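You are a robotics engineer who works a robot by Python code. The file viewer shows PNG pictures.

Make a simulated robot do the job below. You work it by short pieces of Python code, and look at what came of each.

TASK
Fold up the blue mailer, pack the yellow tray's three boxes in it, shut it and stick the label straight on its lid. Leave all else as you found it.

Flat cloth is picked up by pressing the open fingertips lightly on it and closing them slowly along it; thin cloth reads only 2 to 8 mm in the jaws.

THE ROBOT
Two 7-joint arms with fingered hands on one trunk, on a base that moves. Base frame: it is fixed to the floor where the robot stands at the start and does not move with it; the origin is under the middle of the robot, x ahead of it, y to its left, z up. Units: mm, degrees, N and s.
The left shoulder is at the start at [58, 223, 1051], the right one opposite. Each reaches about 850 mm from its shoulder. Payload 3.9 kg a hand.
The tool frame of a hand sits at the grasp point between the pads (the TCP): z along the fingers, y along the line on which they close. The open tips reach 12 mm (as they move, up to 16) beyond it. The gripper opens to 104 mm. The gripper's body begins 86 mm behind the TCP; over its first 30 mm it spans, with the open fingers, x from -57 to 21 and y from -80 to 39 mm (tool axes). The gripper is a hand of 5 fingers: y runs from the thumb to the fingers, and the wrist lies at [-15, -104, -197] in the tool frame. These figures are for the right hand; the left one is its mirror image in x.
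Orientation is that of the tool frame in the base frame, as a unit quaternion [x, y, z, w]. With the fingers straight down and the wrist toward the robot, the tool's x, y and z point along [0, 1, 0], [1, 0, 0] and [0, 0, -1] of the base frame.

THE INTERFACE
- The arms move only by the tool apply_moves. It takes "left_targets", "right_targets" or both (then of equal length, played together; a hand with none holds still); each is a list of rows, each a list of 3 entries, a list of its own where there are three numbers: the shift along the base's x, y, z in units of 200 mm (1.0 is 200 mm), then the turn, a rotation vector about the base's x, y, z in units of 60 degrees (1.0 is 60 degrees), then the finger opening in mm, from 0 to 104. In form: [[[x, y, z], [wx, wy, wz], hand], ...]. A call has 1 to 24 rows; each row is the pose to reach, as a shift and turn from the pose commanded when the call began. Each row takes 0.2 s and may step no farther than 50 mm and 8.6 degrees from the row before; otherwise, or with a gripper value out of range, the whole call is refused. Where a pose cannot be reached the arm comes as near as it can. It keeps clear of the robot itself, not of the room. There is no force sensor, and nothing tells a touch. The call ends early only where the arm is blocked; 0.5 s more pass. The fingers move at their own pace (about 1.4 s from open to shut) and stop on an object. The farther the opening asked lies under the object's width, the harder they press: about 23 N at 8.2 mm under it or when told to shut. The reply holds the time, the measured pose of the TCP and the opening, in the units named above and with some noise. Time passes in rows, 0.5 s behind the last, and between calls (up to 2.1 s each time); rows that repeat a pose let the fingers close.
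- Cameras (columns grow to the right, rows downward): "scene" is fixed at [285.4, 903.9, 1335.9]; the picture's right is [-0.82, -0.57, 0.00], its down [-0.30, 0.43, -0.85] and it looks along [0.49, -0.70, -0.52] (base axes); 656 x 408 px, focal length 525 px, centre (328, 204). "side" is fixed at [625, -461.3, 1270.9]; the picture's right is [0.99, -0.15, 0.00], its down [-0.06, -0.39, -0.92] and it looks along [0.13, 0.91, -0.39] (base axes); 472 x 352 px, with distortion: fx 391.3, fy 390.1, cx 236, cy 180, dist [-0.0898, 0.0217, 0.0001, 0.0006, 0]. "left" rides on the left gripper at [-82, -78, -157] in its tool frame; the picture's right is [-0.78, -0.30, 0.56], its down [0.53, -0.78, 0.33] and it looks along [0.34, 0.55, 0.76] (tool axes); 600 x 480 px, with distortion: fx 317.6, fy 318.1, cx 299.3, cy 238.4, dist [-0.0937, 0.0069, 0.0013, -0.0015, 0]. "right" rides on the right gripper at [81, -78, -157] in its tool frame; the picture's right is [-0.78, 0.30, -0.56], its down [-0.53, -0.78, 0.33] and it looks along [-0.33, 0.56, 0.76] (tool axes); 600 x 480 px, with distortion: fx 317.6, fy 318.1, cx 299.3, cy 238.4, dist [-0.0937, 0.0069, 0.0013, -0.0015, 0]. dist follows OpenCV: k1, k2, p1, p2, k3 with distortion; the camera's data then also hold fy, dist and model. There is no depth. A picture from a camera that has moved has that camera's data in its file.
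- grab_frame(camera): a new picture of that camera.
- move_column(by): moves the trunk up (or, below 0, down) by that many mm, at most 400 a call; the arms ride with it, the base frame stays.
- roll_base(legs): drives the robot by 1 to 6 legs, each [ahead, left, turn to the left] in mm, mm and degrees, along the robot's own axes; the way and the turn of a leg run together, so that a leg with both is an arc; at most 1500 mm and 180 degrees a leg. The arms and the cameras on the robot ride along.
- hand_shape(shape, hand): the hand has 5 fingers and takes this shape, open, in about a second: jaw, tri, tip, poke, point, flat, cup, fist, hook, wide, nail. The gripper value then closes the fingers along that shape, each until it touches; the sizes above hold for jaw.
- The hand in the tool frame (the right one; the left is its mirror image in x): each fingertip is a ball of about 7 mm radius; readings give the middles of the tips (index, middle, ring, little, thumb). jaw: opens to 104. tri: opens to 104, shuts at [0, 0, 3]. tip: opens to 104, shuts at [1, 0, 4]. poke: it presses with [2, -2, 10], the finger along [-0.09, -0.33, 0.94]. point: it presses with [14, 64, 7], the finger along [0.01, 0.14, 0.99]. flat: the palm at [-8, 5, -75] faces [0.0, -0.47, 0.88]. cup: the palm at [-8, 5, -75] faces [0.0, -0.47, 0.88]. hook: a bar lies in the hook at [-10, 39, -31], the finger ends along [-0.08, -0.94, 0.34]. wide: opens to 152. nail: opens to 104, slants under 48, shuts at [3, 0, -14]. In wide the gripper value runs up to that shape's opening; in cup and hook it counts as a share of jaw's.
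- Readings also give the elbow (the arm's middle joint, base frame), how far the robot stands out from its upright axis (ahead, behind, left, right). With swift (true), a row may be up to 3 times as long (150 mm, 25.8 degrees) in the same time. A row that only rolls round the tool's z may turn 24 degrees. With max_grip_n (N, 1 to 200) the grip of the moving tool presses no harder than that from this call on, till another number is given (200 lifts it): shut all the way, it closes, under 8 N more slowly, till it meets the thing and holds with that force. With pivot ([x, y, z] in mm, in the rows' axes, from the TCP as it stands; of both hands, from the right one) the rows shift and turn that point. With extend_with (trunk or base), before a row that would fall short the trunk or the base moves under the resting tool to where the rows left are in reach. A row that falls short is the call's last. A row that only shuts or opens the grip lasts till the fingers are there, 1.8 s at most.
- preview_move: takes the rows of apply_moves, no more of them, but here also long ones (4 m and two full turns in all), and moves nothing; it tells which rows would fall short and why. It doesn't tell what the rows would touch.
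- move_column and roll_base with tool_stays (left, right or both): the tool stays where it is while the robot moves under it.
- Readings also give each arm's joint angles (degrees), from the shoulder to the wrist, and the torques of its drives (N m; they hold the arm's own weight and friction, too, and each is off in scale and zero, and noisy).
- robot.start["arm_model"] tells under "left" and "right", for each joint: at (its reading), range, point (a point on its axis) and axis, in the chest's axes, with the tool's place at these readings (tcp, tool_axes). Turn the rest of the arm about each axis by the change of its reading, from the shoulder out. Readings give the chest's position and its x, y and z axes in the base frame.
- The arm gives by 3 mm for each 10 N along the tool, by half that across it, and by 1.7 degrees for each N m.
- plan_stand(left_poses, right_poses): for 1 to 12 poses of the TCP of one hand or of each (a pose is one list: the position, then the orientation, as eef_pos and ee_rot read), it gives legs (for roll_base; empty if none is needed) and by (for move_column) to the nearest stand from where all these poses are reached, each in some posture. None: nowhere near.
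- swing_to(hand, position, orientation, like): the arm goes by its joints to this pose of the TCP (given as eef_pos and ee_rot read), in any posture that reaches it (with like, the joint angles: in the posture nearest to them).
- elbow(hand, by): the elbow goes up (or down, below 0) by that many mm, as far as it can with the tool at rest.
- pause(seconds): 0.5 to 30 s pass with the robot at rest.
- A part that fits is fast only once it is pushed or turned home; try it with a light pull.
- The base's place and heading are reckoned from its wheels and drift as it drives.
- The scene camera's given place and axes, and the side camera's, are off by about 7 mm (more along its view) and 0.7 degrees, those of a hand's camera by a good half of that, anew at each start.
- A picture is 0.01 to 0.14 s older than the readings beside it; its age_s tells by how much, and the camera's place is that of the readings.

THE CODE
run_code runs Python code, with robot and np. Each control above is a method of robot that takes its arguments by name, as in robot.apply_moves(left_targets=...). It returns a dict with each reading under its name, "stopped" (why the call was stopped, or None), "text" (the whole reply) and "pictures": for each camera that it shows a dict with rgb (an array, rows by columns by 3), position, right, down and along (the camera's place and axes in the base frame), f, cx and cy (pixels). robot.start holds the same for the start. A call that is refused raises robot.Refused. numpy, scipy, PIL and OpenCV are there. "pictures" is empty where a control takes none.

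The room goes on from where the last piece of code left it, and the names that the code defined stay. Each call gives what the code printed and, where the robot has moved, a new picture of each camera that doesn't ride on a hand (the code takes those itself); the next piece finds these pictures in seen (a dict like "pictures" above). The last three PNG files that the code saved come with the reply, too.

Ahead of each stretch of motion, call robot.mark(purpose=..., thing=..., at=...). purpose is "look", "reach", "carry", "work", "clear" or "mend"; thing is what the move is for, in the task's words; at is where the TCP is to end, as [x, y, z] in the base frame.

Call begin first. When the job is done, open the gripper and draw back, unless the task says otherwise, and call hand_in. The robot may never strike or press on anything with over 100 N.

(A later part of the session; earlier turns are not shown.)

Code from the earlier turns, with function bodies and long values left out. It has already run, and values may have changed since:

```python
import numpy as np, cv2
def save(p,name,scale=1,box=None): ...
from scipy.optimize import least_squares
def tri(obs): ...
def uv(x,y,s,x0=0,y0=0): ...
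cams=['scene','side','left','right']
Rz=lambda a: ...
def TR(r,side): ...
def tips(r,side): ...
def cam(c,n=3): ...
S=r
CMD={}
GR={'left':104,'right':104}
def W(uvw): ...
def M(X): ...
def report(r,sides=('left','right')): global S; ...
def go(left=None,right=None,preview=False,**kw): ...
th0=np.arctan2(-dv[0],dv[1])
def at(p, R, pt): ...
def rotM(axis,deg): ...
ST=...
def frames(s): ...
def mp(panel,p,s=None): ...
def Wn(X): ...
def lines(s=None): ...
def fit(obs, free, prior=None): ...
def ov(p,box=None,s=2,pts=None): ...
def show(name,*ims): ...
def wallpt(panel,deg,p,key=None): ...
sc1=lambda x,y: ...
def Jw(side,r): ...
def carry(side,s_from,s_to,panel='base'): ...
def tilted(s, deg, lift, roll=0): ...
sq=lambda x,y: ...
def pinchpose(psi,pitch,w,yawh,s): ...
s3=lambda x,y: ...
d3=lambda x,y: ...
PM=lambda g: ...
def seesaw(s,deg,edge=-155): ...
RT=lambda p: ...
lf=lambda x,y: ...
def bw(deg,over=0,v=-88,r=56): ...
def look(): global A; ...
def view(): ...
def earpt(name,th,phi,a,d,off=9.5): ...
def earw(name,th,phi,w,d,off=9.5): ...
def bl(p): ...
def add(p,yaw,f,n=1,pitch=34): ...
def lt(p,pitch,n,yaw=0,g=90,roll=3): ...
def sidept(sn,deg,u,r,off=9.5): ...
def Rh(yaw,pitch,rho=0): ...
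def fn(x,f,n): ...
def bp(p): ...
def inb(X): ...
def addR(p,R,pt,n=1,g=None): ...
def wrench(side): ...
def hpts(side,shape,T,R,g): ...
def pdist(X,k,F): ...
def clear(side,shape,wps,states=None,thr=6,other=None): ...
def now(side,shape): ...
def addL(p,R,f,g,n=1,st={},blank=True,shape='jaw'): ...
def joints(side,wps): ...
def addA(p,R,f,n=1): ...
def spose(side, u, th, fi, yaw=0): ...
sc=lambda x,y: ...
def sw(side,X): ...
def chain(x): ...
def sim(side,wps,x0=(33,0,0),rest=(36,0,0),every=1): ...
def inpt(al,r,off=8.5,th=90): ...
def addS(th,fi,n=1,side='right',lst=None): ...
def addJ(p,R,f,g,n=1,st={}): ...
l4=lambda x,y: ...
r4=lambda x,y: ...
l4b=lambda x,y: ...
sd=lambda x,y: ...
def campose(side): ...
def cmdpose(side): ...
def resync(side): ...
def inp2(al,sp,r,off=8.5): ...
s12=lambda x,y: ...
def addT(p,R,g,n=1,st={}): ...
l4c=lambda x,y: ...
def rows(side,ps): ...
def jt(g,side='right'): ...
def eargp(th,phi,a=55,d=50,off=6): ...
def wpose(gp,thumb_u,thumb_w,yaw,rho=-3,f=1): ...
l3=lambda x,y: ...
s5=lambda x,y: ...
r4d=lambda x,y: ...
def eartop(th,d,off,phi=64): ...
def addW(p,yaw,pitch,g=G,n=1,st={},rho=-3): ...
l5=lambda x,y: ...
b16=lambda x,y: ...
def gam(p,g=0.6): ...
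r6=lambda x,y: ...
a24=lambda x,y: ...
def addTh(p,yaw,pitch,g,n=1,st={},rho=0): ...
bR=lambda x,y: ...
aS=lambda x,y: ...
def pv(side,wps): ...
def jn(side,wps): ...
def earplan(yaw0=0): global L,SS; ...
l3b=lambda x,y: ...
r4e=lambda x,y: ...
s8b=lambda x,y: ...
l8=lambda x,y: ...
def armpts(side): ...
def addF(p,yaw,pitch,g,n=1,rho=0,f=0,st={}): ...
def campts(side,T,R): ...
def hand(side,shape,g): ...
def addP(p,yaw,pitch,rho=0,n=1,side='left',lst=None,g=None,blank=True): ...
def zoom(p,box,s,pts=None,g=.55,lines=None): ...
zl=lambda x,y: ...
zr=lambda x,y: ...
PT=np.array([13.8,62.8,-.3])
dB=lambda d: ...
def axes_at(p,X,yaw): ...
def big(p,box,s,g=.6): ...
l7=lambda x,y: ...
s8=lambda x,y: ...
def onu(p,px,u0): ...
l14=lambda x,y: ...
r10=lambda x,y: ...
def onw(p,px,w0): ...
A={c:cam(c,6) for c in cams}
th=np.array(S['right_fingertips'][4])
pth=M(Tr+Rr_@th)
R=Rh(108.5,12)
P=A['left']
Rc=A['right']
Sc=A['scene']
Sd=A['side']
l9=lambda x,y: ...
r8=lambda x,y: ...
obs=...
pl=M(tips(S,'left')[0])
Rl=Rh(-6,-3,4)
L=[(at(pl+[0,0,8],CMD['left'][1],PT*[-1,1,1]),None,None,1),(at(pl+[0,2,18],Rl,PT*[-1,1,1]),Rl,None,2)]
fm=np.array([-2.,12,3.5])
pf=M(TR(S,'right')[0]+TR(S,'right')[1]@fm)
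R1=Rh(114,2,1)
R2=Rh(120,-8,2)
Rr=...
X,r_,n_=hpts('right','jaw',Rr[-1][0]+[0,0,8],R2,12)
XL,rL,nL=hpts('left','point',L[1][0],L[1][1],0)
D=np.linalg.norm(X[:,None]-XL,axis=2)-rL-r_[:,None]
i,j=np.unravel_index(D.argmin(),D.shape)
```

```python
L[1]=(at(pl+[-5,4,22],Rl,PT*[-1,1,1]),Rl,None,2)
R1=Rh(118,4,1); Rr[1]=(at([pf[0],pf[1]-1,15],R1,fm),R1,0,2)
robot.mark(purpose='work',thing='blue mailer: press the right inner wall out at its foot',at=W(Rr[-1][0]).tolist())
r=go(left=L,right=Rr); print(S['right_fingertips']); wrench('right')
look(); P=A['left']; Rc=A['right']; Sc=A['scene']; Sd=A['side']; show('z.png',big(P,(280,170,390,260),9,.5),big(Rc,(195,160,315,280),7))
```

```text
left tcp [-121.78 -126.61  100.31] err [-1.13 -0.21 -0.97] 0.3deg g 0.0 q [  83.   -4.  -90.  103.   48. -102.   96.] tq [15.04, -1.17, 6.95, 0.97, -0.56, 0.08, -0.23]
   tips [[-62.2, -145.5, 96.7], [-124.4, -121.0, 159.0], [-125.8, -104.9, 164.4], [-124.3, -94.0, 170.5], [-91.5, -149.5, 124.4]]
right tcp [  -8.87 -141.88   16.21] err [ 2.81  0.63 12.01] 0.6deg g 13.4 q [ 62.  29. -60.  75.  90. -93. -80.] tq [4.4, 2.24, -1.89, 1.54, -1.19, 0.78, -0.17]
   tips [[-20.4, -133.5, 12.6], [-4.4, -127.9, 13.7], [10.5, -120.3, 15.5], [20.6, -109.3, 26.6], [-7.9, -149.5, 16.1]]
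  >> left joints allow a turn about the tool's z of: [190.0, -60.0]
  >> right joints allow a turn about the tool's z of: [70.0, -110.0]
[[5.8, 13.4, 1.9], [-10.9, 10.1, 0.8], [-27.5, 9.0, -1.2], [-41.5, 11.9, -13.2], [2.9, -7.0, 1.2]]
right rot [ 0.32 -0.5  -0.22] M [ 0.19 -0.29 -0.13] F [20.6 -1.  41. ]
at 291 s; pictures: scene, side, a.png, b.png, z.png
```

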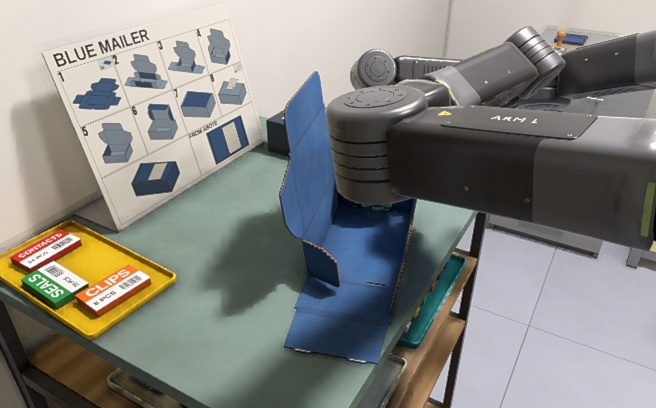

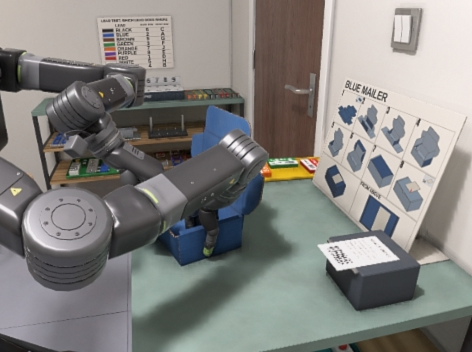

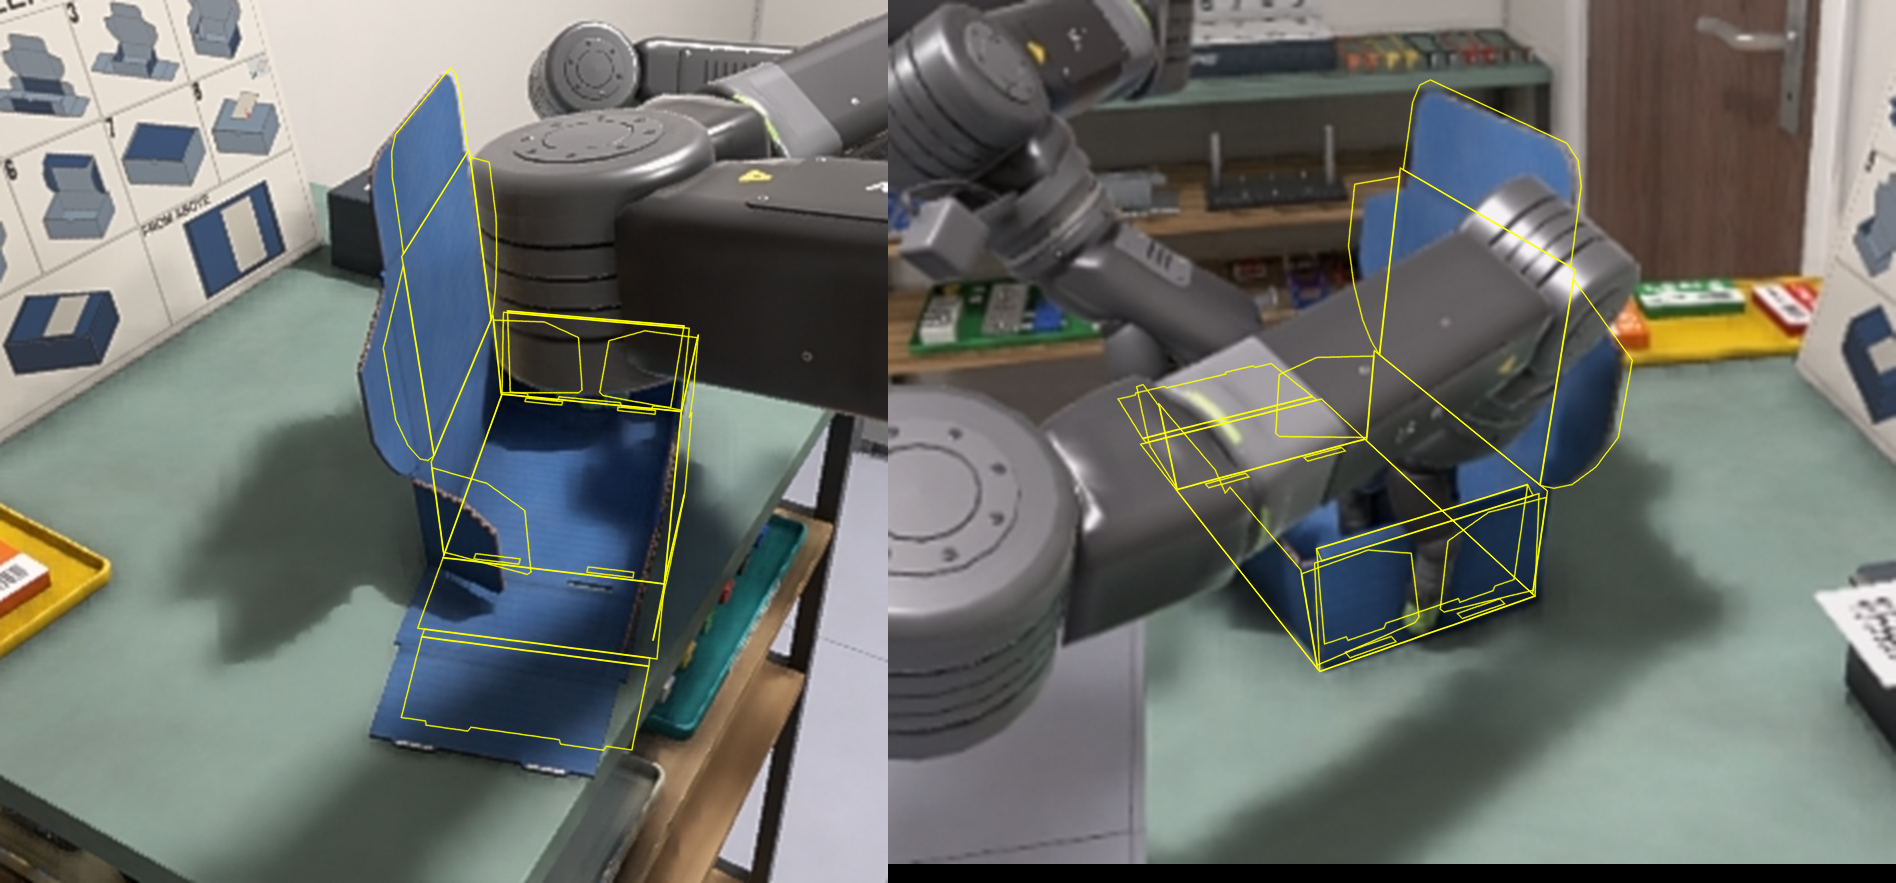

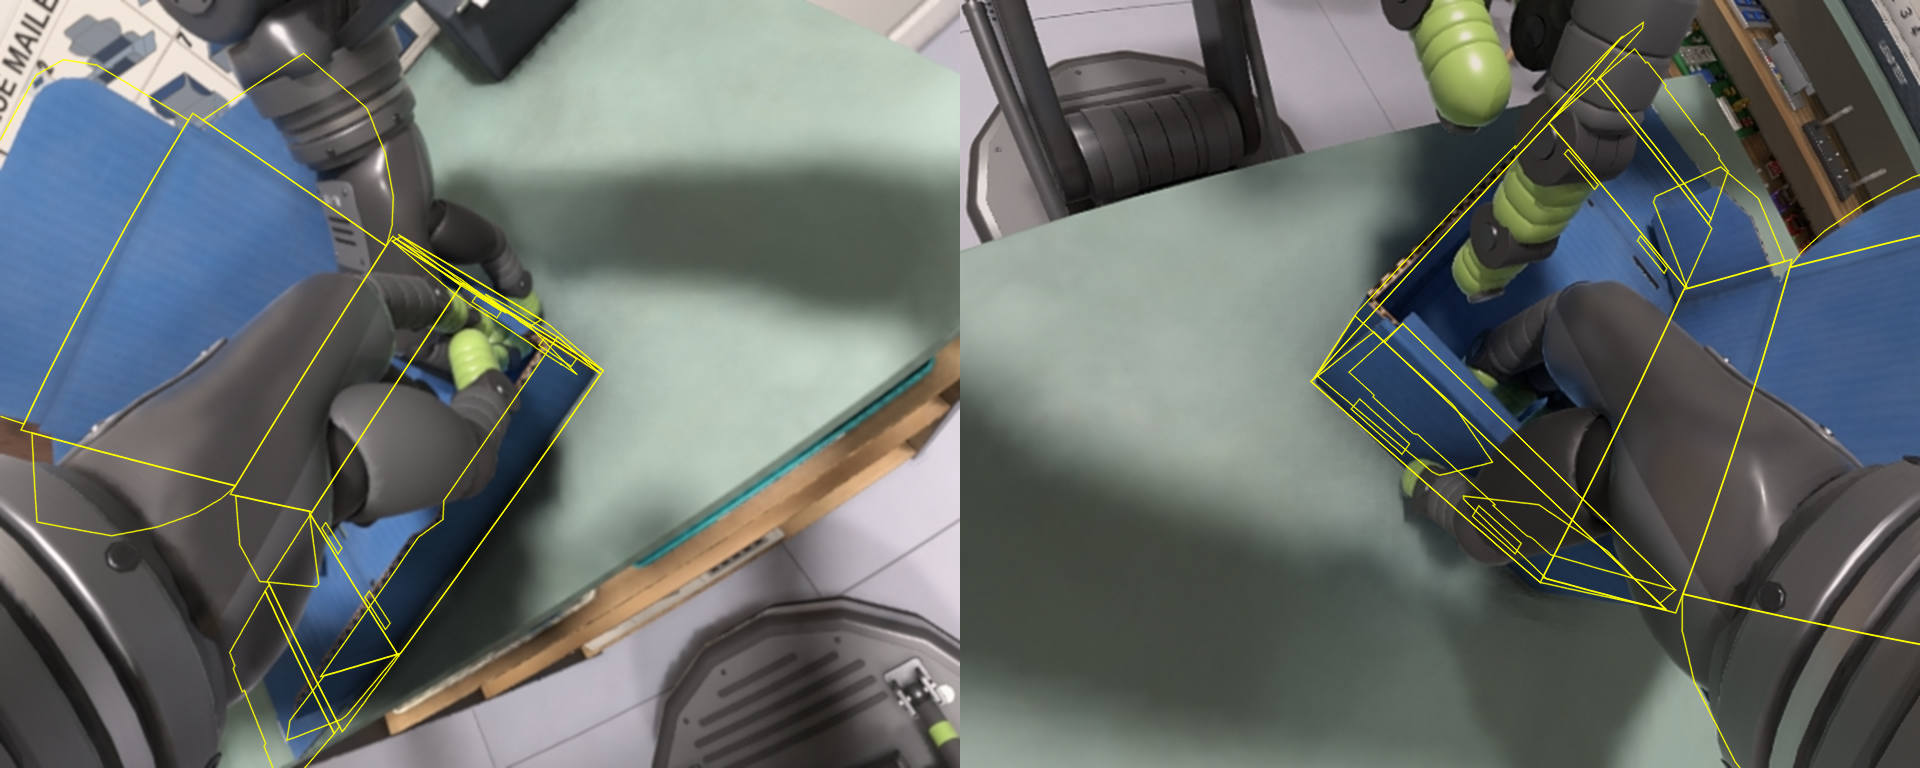

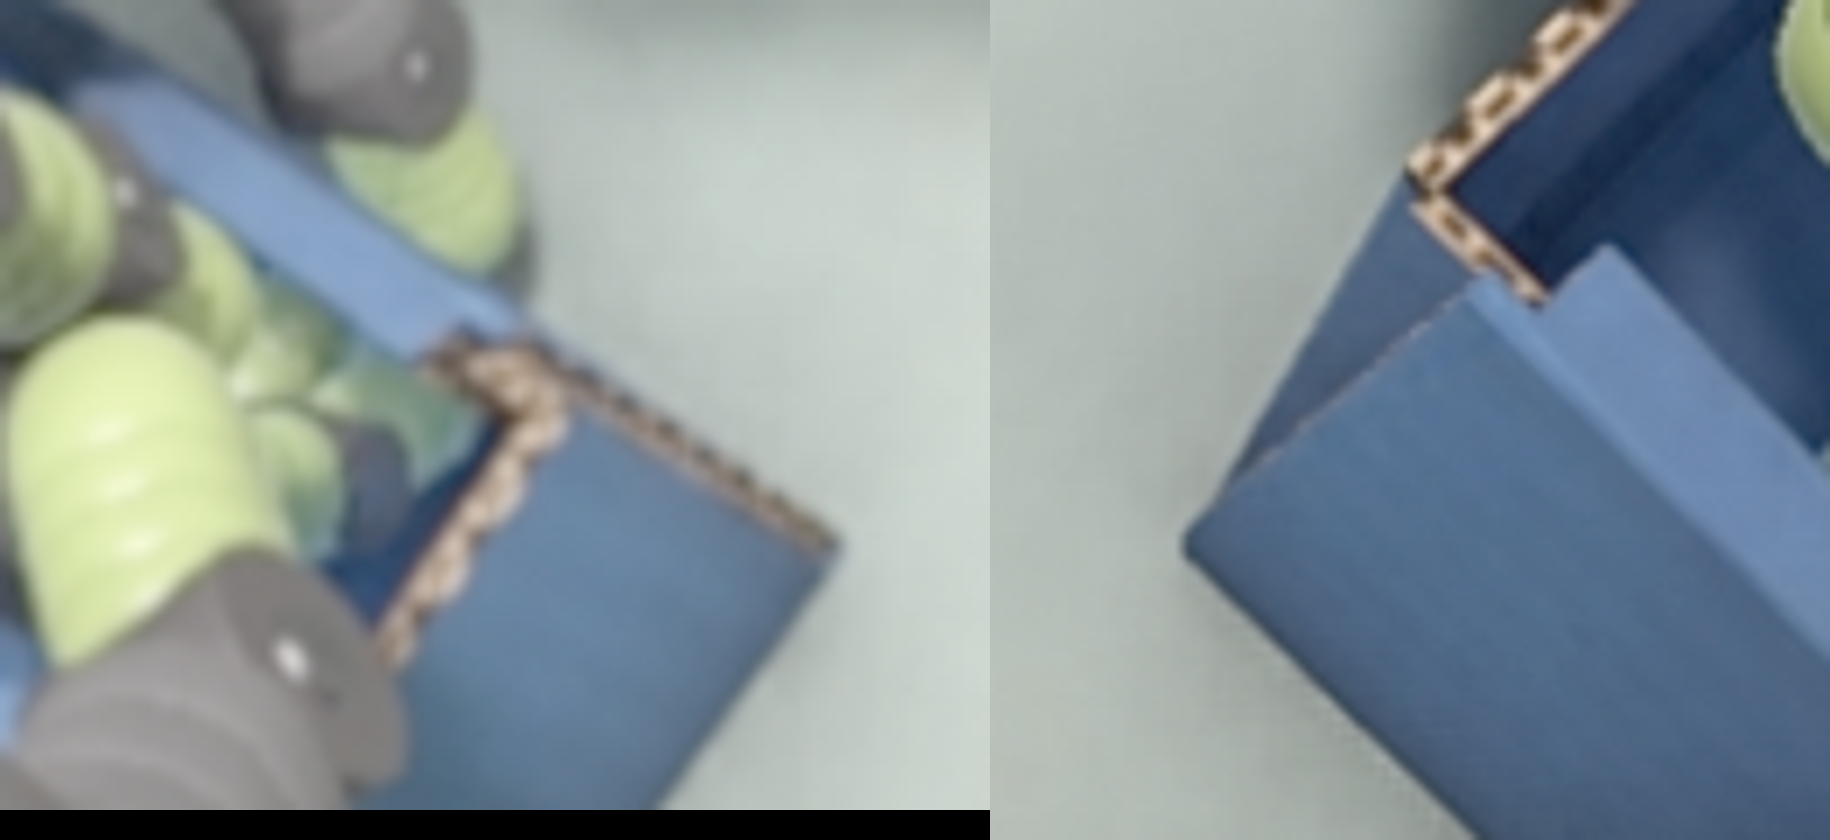

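```python
l9=lambda x,y:np.array(uv(x,y,9,280,170)); r7=lambda x,y:np.array(uv(x-990,y,7,195,160))
obs=[(P,l9(845,543),'outR',(-68,-107,-2)),(P,l9(572,405),'front',(-134,-104.5,-2)),(P,l9(535,325),'outR',(-68,-176,-2)),(P,b16(272,735),'earLF',(-116.5,166.7,-1)),
(Rc,r7(1405,170),'front',(-134,-104.5,-2)),(Rc,r7(1468,293),'outR',(-68,-176,-2)),(Rc,r7(1181,548),'outR',(-68,-107,-2)),(Sd,aS(1540,598),'outR',(68,-107,-2)),(Sd,aS(1320,670),'outR',(-68,-107,-2)),(Sc,a24(369,737),'inL',(60,248)),(Sc,a24(595,776),'inL',(-60,248)),(Sc,a24(590,585),'base',(-35,101.7)),(Sc,a24(413,479),'back',(135.5,104.5)),(Sd,aS(1408,182),'lid',(264,97))]
fit(obs,['u','v','yaw','front','back','w','roll','tilt']); yB=ST['yaw']
for nm,a,b in(('spine inner corner',(412,362),(1608,243)),('spine outer corner',(462,322),(1540,305)),('outer wall top corner',(535,325),(1468,293)),('front top',(572,405),(1405,170)),('bottom',(845,543),(1181,548))):
    X,e=tri([(P,l9(*a)),(Rc,r7(*b))]); print(nm,inb(M(X)).round(1),e)
print(inb(M(tips(S,'right'))).round(1).tolist(),inb(M(tips(S,'left')))[0].round(1))
Sc=cam('scene',10); save(zoom(Sc,(330,190,420,225),20,g=.4),'z.png')
```

```text
{'u': -30.7, 'v': -36.7, 'yaw': 16.7, 'front': 84.1, 'back': 83.7, 'w': 0.9, 'roll': 0.3, 'tilt': -0.0} res [[1.7, 1.9], [1.1, 4.0], [-1.5, 0.6], [13.5, -7.2], [0.7, 0.3], [2.5, 0.4], [-0.6, -0.1], [0.1, 0.2], [0.0, -0.1], [1.6, -1.9], [0.7, -1.4], [0.9, -0.2], [0.7, -2.2], [0.3, -1.3]]
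spine inner corner [[ -64.8 -102.3   73.8]] [0.5, 0.5]
spine outer corner [[ -64.9 -107.3   71.3]] [0.7, 0.7]
outer wall top corner [[ -69.  -110.    69.3]] [0.1, 0.1]
front top [[ -76.8 -106.7   69.3]] [0.3, 0.3]
bottom [[ -67.7 -109.8    3.4]] [0.3, 0.3]
[[-17.9, -95.6, 12.2], [-0.9, -94.8, 13.3], [15.5, -91.8, 15.0], [28.4, -84.1, 26.1], [-10.4, -114.5, 15.7]] [-61.4 -94.7  96.3]
at 291 s; pictures: z.png
```

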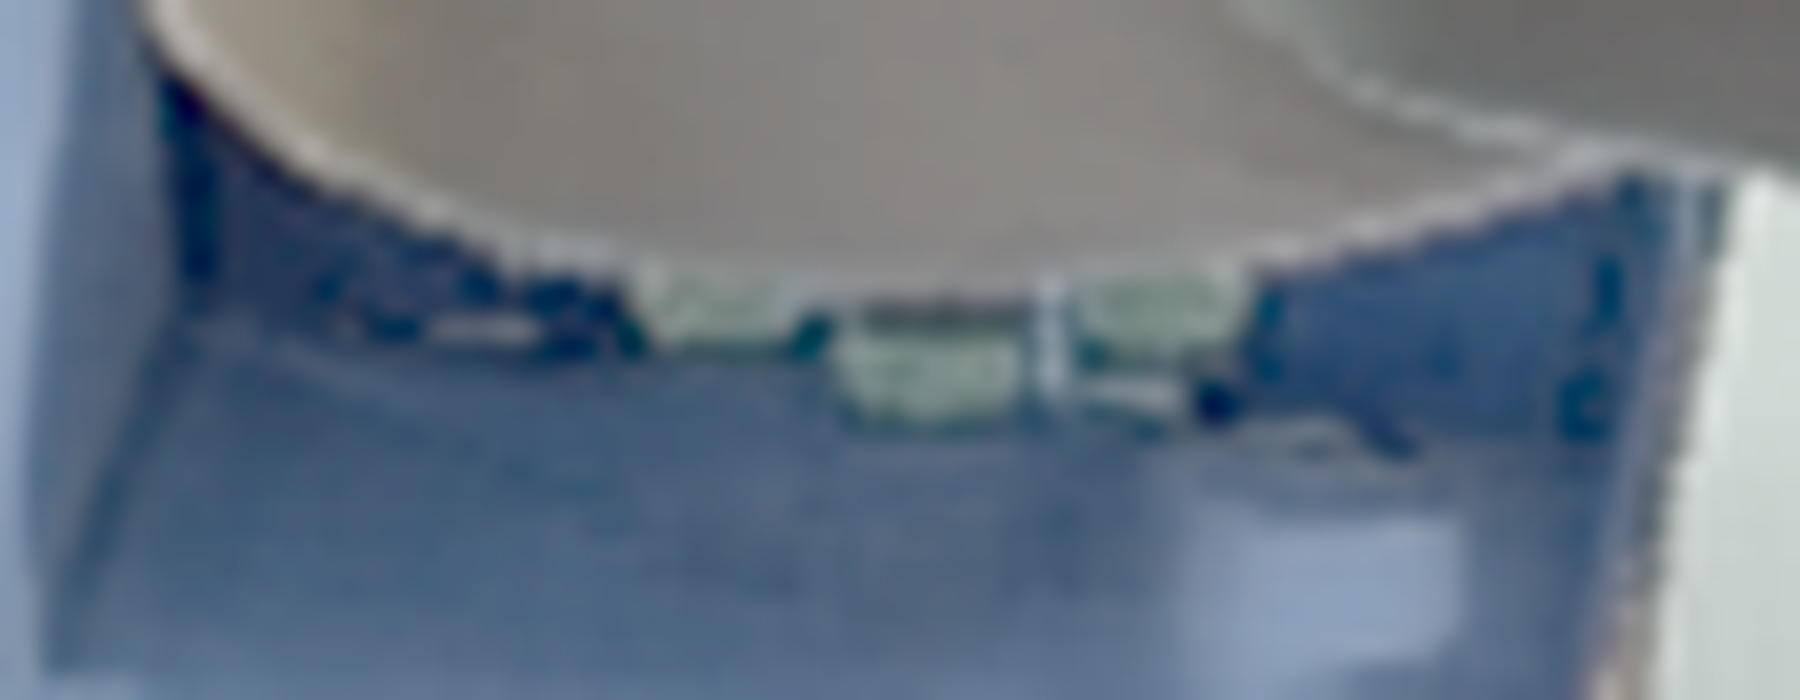

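```python
ST.update(w=0,roll=0,tilt=0); L=[];SS=[]
addP([-56,-102,86],-23,-3,3,2); addP([-56,-101.6,72],-23,-3,3,2); addP([-56,-100.5,60.5],-23,-3,3,3); L.append((None,None,None,1))
clear('left','point',L,None,thr=14,other=armpts('right'))
robot.mark(purpose='work',thing='blue mailer: press the right wall top down',at=W(L[2][0]).tolist())
r=go(left=L); print(S['left_fingertips'][0],S['right_fingertips']); print(inb(M(tips(S,'left')))[0].round(1).tolist(), inb(M(tips(S,'right'))).round(1).tolist()); wrench('left'); wrench('right')
A={c:cam(c) for c in cams}; P=A['left']; Rc=A['right']; show('z.png',big(P,(280,170,390,260),9,.5),big(Rc,(195,160,315,280),7))
```

```text
0 wp 0 {'spR': (10.0, 'i2'), 'inR': (10.6, 'i2')}
1 wp 0 {'spR': (4.2, 'i2'), 'inR': (5.0, 'i2'), 'outR': (10.0, 'i2')}
2 wp 1 {'earRF': (7.3, 'i2'), 'outR': (3.8, 'i2'), 'spR': (-2.8, 'i2'), 'inR': (-1.9, 'i2')}
3 wp 1 {'earRF': (0.8, 'i2'), 'outR': (-0.9, 'i2'), 'spR': (-7.5, 'i2'), 'inR': (-6.6, 'i2'), 'front': (12.8, 'i2')}
4 wp 2 {'front': (11.2, 'i2'), 'earRF': (-2.1, 'i2'), 'outR': (-1.3, 'i2'), 'spR': (-6.7, 'i2'), 'inR': (-7.6, 'i2')}
5 wp 2 {'front': (10.0, 'i2'), 'earRF': (-3.4, 'i2'), 'outR': (-1.1, 'i2'), 'spR': (-6.1, 'i2'), 'inR': (-8.2, 'i2')}
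6 wp 2 {'front': (8.3, 'i2'), 'earRF': (-3.2, 'i2'), 'outR': (-0.7, 'i2'), 'spR': (-5.4, 'i2'), 'inR': (-8.1, 'i2')}
7 wp 3 {'front': (8.3, 'i2'), 'earRF': (-3.0, 'i2'), 'outR': (-0.5, 'i2'), 'spR': (-4.6, 'i2'), 'inR': (-8.0, 'i2')}
left tcp [-117.82 -130.76   75.61] err [-1.43 -2.16 11.4 ] 3.3deg g 96.2 q [ 80.  -4. -94. 104.  41. -99.  98.] tq [7.86, 1.1, -0.26, -2.48, 1.5, 0.26, -0.38]
   tips [[-55.0, -151.9, 77.4], [-123.4, -122.9, 133.8], [-124.9, -106.6, 138.6], [-123.5, -95.5, 144.3], [-89.2, -153.1, 102.1]]
right tcp [  -9.27 -141.94   16.21] err [ 2.4   0.57 12.01] 0.7deg g 13.3 q [ 62.  29. -60.  75.  90. -93. -80.] tq [4.6, 1.04, -1.31, 2.03, -0.32, 0.14, -0.05]
   tips [[-20.8, -133.6, 12.6], [-4.8, -128.0, 13.7], [10.1, -120.4, 15.5], [20.2, -109.3, 26.6], [-7.0, -150.5, 16.2]]
  >> left joints allow a turn about the tool's z of: [170.0, -60.0]
[-14.0, 64.8, -2.2] [[5.8, 13.4, 1.9], [-10.9, 10.1, 0.8], [-27.5, 9.0, -1.2], [-41.5, 11.9, -13.2], [2.3, -8.4, 1.3]]
[-56.3, -103.4, 77.4] [[-18.3, -95.6, 12.6], [-1.3, -94.9, 13.7], [15.1, -91.9, 15.5], [27.9, -84.2, 26.6], [-9.9, -115.7, 16.2]]
left rot [-1.23 -3.01 -0.14] M [-0.72 -1.77 -0.08] F [ -9.3 -13.   37.8]
right rot [ 0.12 -0.66 -0.21] M [ 0.07 -0.39 -0.13] F [18.  -1.6 41. ]
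at 293 s; pictures: scene, side, z.png
```

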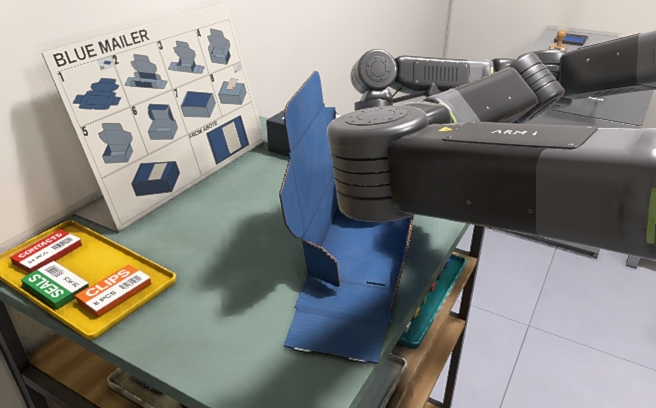

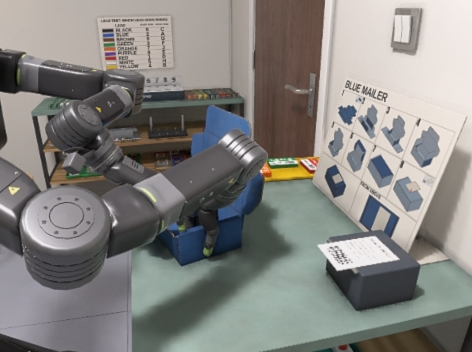

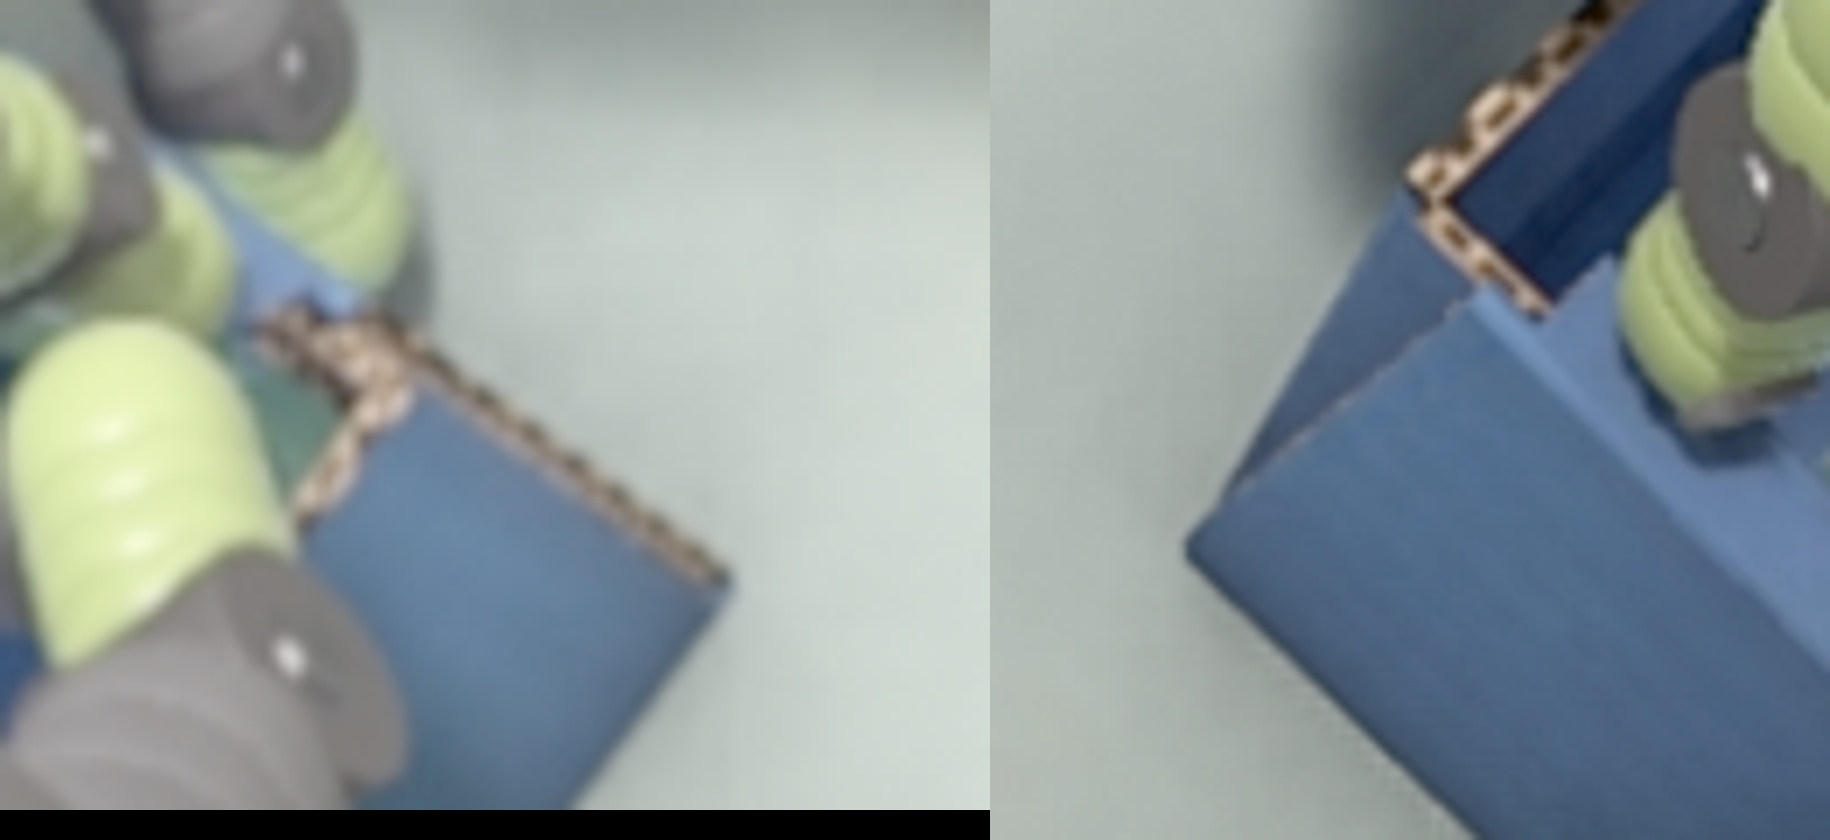

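```python
T0=M(CMD['right'][0])
Rr=[(T0+[1,0,7],None,0,1),(T0+[2,0,10.5]+dB([0,2,0]),None,20,2),(T0+[2,0,11.5]+dB([0,8,0]),None,34,2),(None,None,None,1)]
robot.mark(purpose='work',thing='blue mailer: check that the right tabs hold',at=W(Rr[2][0]).tolist())
r=go(right=Rr); print(S['left_fingertips'][0],S['right_fingertips']); print(inb(M(tips(S,'left')))[0].round(1).tolist(), inb(M(tips(S,'right'))).round(1).tolist()); wrench('left'); wrench('right')
A={c:cam(c) for c in cams}; P=A['left']; Rc=A['right']; show('z.png',big(P,(280,170,390,260),9,.5),big(Rc,(195,160,315,280),7))
```

```text
left tcp [-117.03 -129.82   75.91] err [-0.65 -1.22 11.7 ] 3.5deg g 0.3 q [ 80.  -4. -94. 104.  41. -99.  98.] tq [7.33, 0.88, -0.71, -1.86, 2.52, 0.0, -0.51]
   tips [[-54.9, -149.7, 76.4], [-122.8, -121.8, 134.1], [-124.3, -105.5, 138.8], [-122.9, -94.4, 144.5], [-88.5, -152.1, 102.5]]
right tcp [ -12.46 -134.64   16.51] err [-0.49  0.2   0.81] 0.4deg g 32.2 q [ 62.  28. -60.  75.  89. -93. -79.] tq [17.16, 2.33, 5.18, 3.97, 0.18, 0.19, -0.01]
   tips [[-30.0, -117.3, 8.9], [-15.4, -108.9, 9.2], [-1.7, -101.0, 12.2], [10.6, -88.0, 23.5], [0.2, -157.2, 16.6]]
  >> right joints allow a turn about the tool's z of: [80.0, -110.0]
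[-12.9, 64.0, -0.6] [[6.2, 24.7, 4.3], [-10.6, 24.5, 3.5], [-26.3, 24.0, 0.0], [-43.1, 27.3, -12.4], [0.4, -25.6, 3.7]]
[-55.5, -101.3, 76.4] [[-22.4, -77.4, 8.9], [-6.0, -73.5, 9.2], [9.3, -69.8, 12.2], [24.9, -60.9, 23.5], [-5.0, -124.3, 16.6]]
left rot [-1.41 -3.16 -0.14] M [-0.83 -1.86 -0.08] F [-4.  -6.8 38.9]
right rot [-0.18 -0.35  0.12] M [-0.11 -0.21  0.07] F [-3.2  0.9  2.6]
at 295 s; pictures: scene, side, z.png
```

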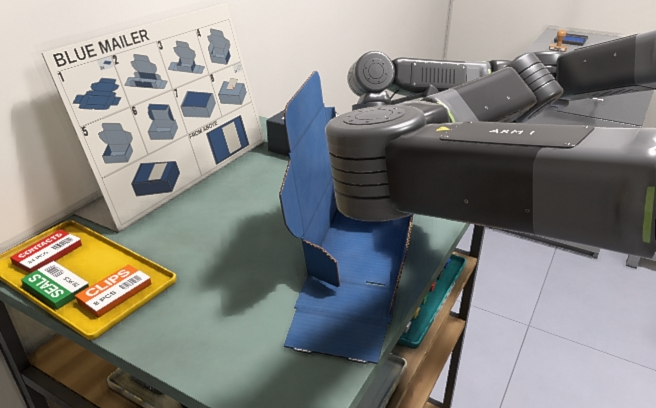

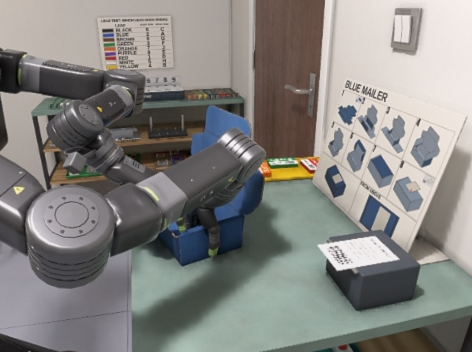

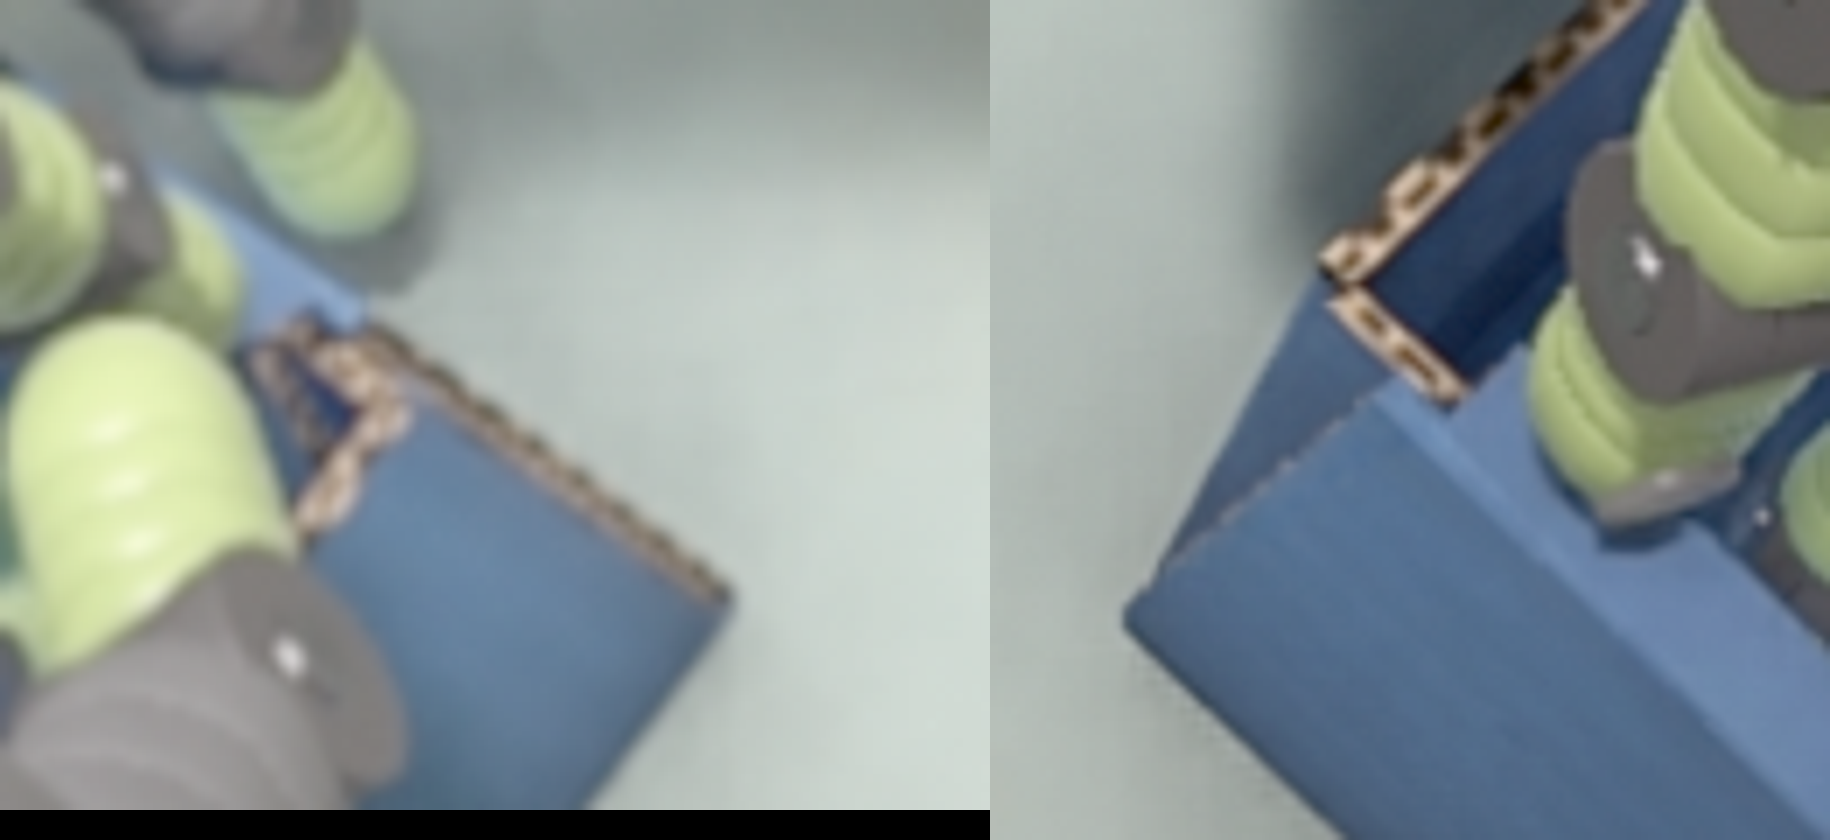

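```python
ST.update(earLB=67,spR=62,inR=105)
def lpose(fp,tu,tv,tw,f=1,rho=0):
    # left middle fingertip at blank point fp, thumb tip at blank (tu,tv,tw): solve yaw, pitch, opening
    def mk(x):
        R=Rh(yB+x[0],x[1],rho); t=jt(x[2],'left'); T=at(bp(fp),R,t[f]); return T,R,inb(T+t@(Rz(th0).T@R).T)
    x=least_squares(lambda x:mk(x)[2][4]-[tu,tv,tw],[8,8,112]).x; T,R,X=mk(x); print('yaw %.1f pitch %.1f g %.1f'%tuple(x),X[[0,1,2,4]].round(1).tolist()); return T,R,float(x[2])
a=lpose(eartop(83.7,31,18,67),-88,90,62); b=lpose(eartop(83.7,31,7,67),-86,90,52); c=lpose(eartop(91,31,2,67),-77,90,44)
hov=(a[0]+[0,0,18],a[1],104)
pv('left',[hov,(a[0],a[1],104),(b[0],b[1],104),(c[0],c[1],104)])
pl=M(tips(S,'left')[0]); Rl=CMD['left'][1]
L=[(None,None,None,3),(at(pl+[0,0,6],Rl,PT*[-1,1,1]),Rl,None,1),(at(pl+[-10,30,28],Rh(-3,0,2),PT*[-1,1,1]),Rh(-3,0,2),None,1),(hov[0],hov[1],None,5)]
joints('left',L[1:]); clear('left','point',L,None,thr=12,other=armpts('right'))
X,r_,n_=hpts('left','jaw',hov[0],hov[1],152); F=frames(ST); print({k:round((pdist(X,k,F)-r_).min(),1) for k in('dustL','lid','back','front','earLB','earLF')})
fm=jt(22)[0]; R1=Rh(yB+96,-3,1); Rr=[(at(bp([-20,-80,10]),R1,fm),R1,22,2),(at(bp([-20,-80,-1]),R1,fm),R1,22,2)]
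print(inb(Rr[0][0]+jt(22)@(Rz(th0).T@R1).T).round(1).tolist()); go(left=L,right=Rr,preview=True)
```

```text
yaw 7.0 pitch 9.1 g 126.2 [[50.5, 100.2, 83.6], [48.8, 117.5, 82.5], [46.8, 133.3, 86.0], [-88.0, 90.0, 62.0]]
yaw 7.1 pitch 9.0 g 122.9 [[49.4, 100.3, 72.7], [47.6, 117.5, 71.5], [45.6, 133.4, 75.1], [-86.0, 90.0, 52.0]]
yaw 8.1 pitch 10.2 g 105.1 [[40.9, 100.7, 64.4], [38.7, 117.5, 63.4], [36.6, 134.3, 67.5], [-77.0, 90.0, 44.0]]
every row is in reach
0 [94, -5, -101, 102, 56, -89, 104] 0.0 [-141.  174.  351.]
1 [99, -2, -103, 110, 58, -90, 113] 0.0 [-141.  189.  382.]
2 [100, 1, -105, 114, 56, -92, 118] 0.0 [-140.  208.  384.]
3 [100, 4, -107, 116, 55, -94, 122] 0.0 [-140.  228.  384.]
4 [99, 8, -109, 118, 54, -97, 126] 0.0 [-140.  248.  381.]
5 [99, 12, -110, 120, 52, -99, 130] 0.0 [-142.  269.  376.]
6 [98, 15, -111, 121, 49, -102, 132] 0.0 [-146.  291.  369.]
0 wp 0 {'front': (8.3, 'i2'), 'earRF': (-3.0, 'i2'), 'outR': (-0.5, 'i2'), 'spR': (-5.4, 'i2'), 'inR': (-7.4, 'i2')}
1 wp 0 {'front': (8.3, 'i2'), 'earRF': (-3.0, 'i2'), 'outR': (-0.5, 'i2'), 'spR': (-5.4, 'i2'), 'inR': (-7.4, 'i2')}
2 wp 0 {'front': (8.3, 'i2'), 'earRF': (-3.0, 'i2'), 'outR': (-0.5, 'i2'), 'spR': (-5.4, 'i2'), 'inR': (-7.4, 'i2')}
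3 wp 1 {'front': (11.2, 'i2'), 'earRF': (-2.0, 'i2'), 'outR': (-0.8, 'i2'), 'spR': (-6.8, 'i2'), 'inR': (-7.4, 'i2')}
4 wp 2 {'spR': (11.6, 'i2'), 'inR': (11.4, 'i2')}
5 wp 3 {'hand': (8.1, 'i2')}
6 wp 3 {}
7 wp 3 {}
8 wp 3 {}
9 wp 3 {}
{'dustL': np.float64(14.2), 'lid': np.float64(14.6), 'back': np.float64(42.2), 'front': np.float64(26.9), 'earLB': np.float64(41.5), 'earLF': np.float64(31.9)}
[[-20.0, -80.0, 10.0], [-3.1, -78.2, 9.5], [13.0, -75.3, 13.2], [27.9, -72.1, 26.3], [-10.1, -116.1, 12.8]]
10 rows: every row is in reach
left fingertips at the last pose, as now bent (base frame): [[647.0, 388.0, 921.0], [566.0, 370.0, 967.0], [556.0, 382.0, 970.0], [550.0, 392.0, 975.0], [617.0, 366.0, 942.0]]
right fingertips at the last pose, as now bent (base frame): [[647.0, 208.0, 821.0], [662.0, 216.0, 820.0], [676.0, 223.0, 824.0], [689.0, 234.0, 836.0], [675.0, 167.0, 824.0]]
at 295 s; pictures: scene, side
```

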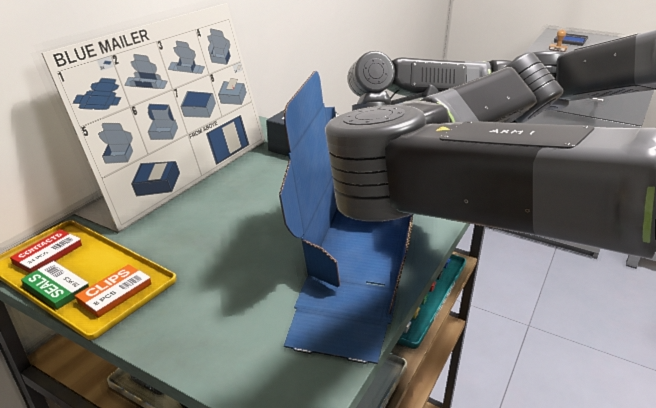

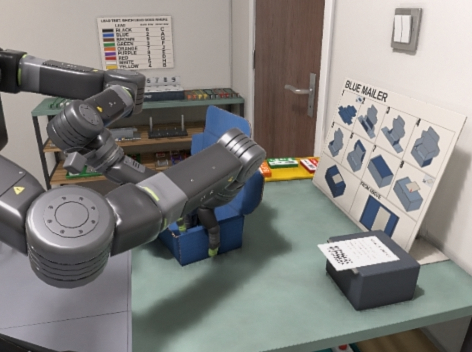

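```python
hov=(a[0]+[0,0,16]+dB([-10,0,0]),a[1],104)
L=[(None,None,None,3),(at(pl+[0,0,6],Rl,PT*[-1,1,1]),Rl,None,1),(at(pl+[-22,28,28],Rh(-3,0,2),PT*[-1,1,1]),Rh(-3,0,2),None,1),(at(pl+[-30,90,32],Rh(6,3,1),PT*[-1,1,1]),Rh(6,3,1),None,2),(hov[0],hov[1],None,4)]
clear('left','point',L[2:],None,thr=14,other=armpts('right'))
robot.mark(purpose='mend',thing='blue mailer: reach the front wall and left back ear to stand the end walls up',at=W(hov[0]).tolist())
r=go(left=L,right=Rr); wrench('right')
r=robot.hand_shape(shape='wide',hand='left'); report(r,('left',)); GR['left']=152; print(S['left_fingertips'])
look(); save(A['left'],'l.png',5,(200,100,440,320))
```

```text
0 wp 0 {'front': (9.2, 'i2'), 'earRF': (3.0, 'i2'), 'outR': (4.9, 'i2'), 'spR': (-1.1, 'i2'), 'inR': (-4.5, 'i2')}
1 wp 0 {}
2 wp 1 {}
3 wp 1 {}
4 wp 2 {}
5 wp 2 {}
6 wp 2 {}
7 wp 2 {}
left tcp [-84.76  49.38  83.81] err [ 0.48 -0.01 -2.19] 0.3deg g 0.3 q [  97.   14. -111.  122.   50. -103.  134.] tq [15.36, -0.27, 5.97, 0.5, -0.43, -0.62, -0.14]
   tips [[-23.2, 63.1, 92.3], [-102.3, 51.7, 140.1], [-112.4, 65.0, 143.7], [-117.5, 75.2, 149.0], [-53.3, 43.3, 115.3]]
right tcp [ -11.96 -132.28   11.11] err [2.51 0.89 7.49] 0.2deg g 23.5 q [ 58.  31. -56.  76.  92. -88. -76.] tq [9.18, 2.94, 1.22, 1.84, -1.08, 0.52, -0.13]
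   tips [[-22.8, -122.2, 8.2], [-8.0, -113.3, 7.7], [7.5, -109.2, 10.4], [20.5, -100.6, 21.5], [-5.0, -150.5, 9.4]]
  >> left joints allow a turn about the tool's z of: [100.0, -40.0]
  >> right joints allow a turn about the tool's z of: [150.0, -110.0]
right rot [ 0.17 -0.   -0.03] M [ 0.1  -0.   -0.02] F [16.8  4.6 24.9]
left tcp [-84.75  49.48  83.81] err [ 0.49  0.09 -2.19] 0.3deg g 127.5 q [  97.   14. -111.  122.   50. -103.  134.] tq [16.13, 0.09, 5.89, 0.1, -0.53, -0.66, -0.21]
   tips [[-8.9, 75.4, 111.1], [-18.8, 90.6, 107.4], [-29.1, 102.2, 105.6], [-45.9, 117.4, 121.2], [-159.1, 15.7, 83.3]]
[[-6.6, 83.1, -14.6], [11.3, 79.6, -11.4], [26.0, 74.6, -10.3], [46.7, 67.8, -27.2], [-1.2, -80.8, -12.1]]
at 300 s; pictures: scene, side, a.png, b.png, l.png
```

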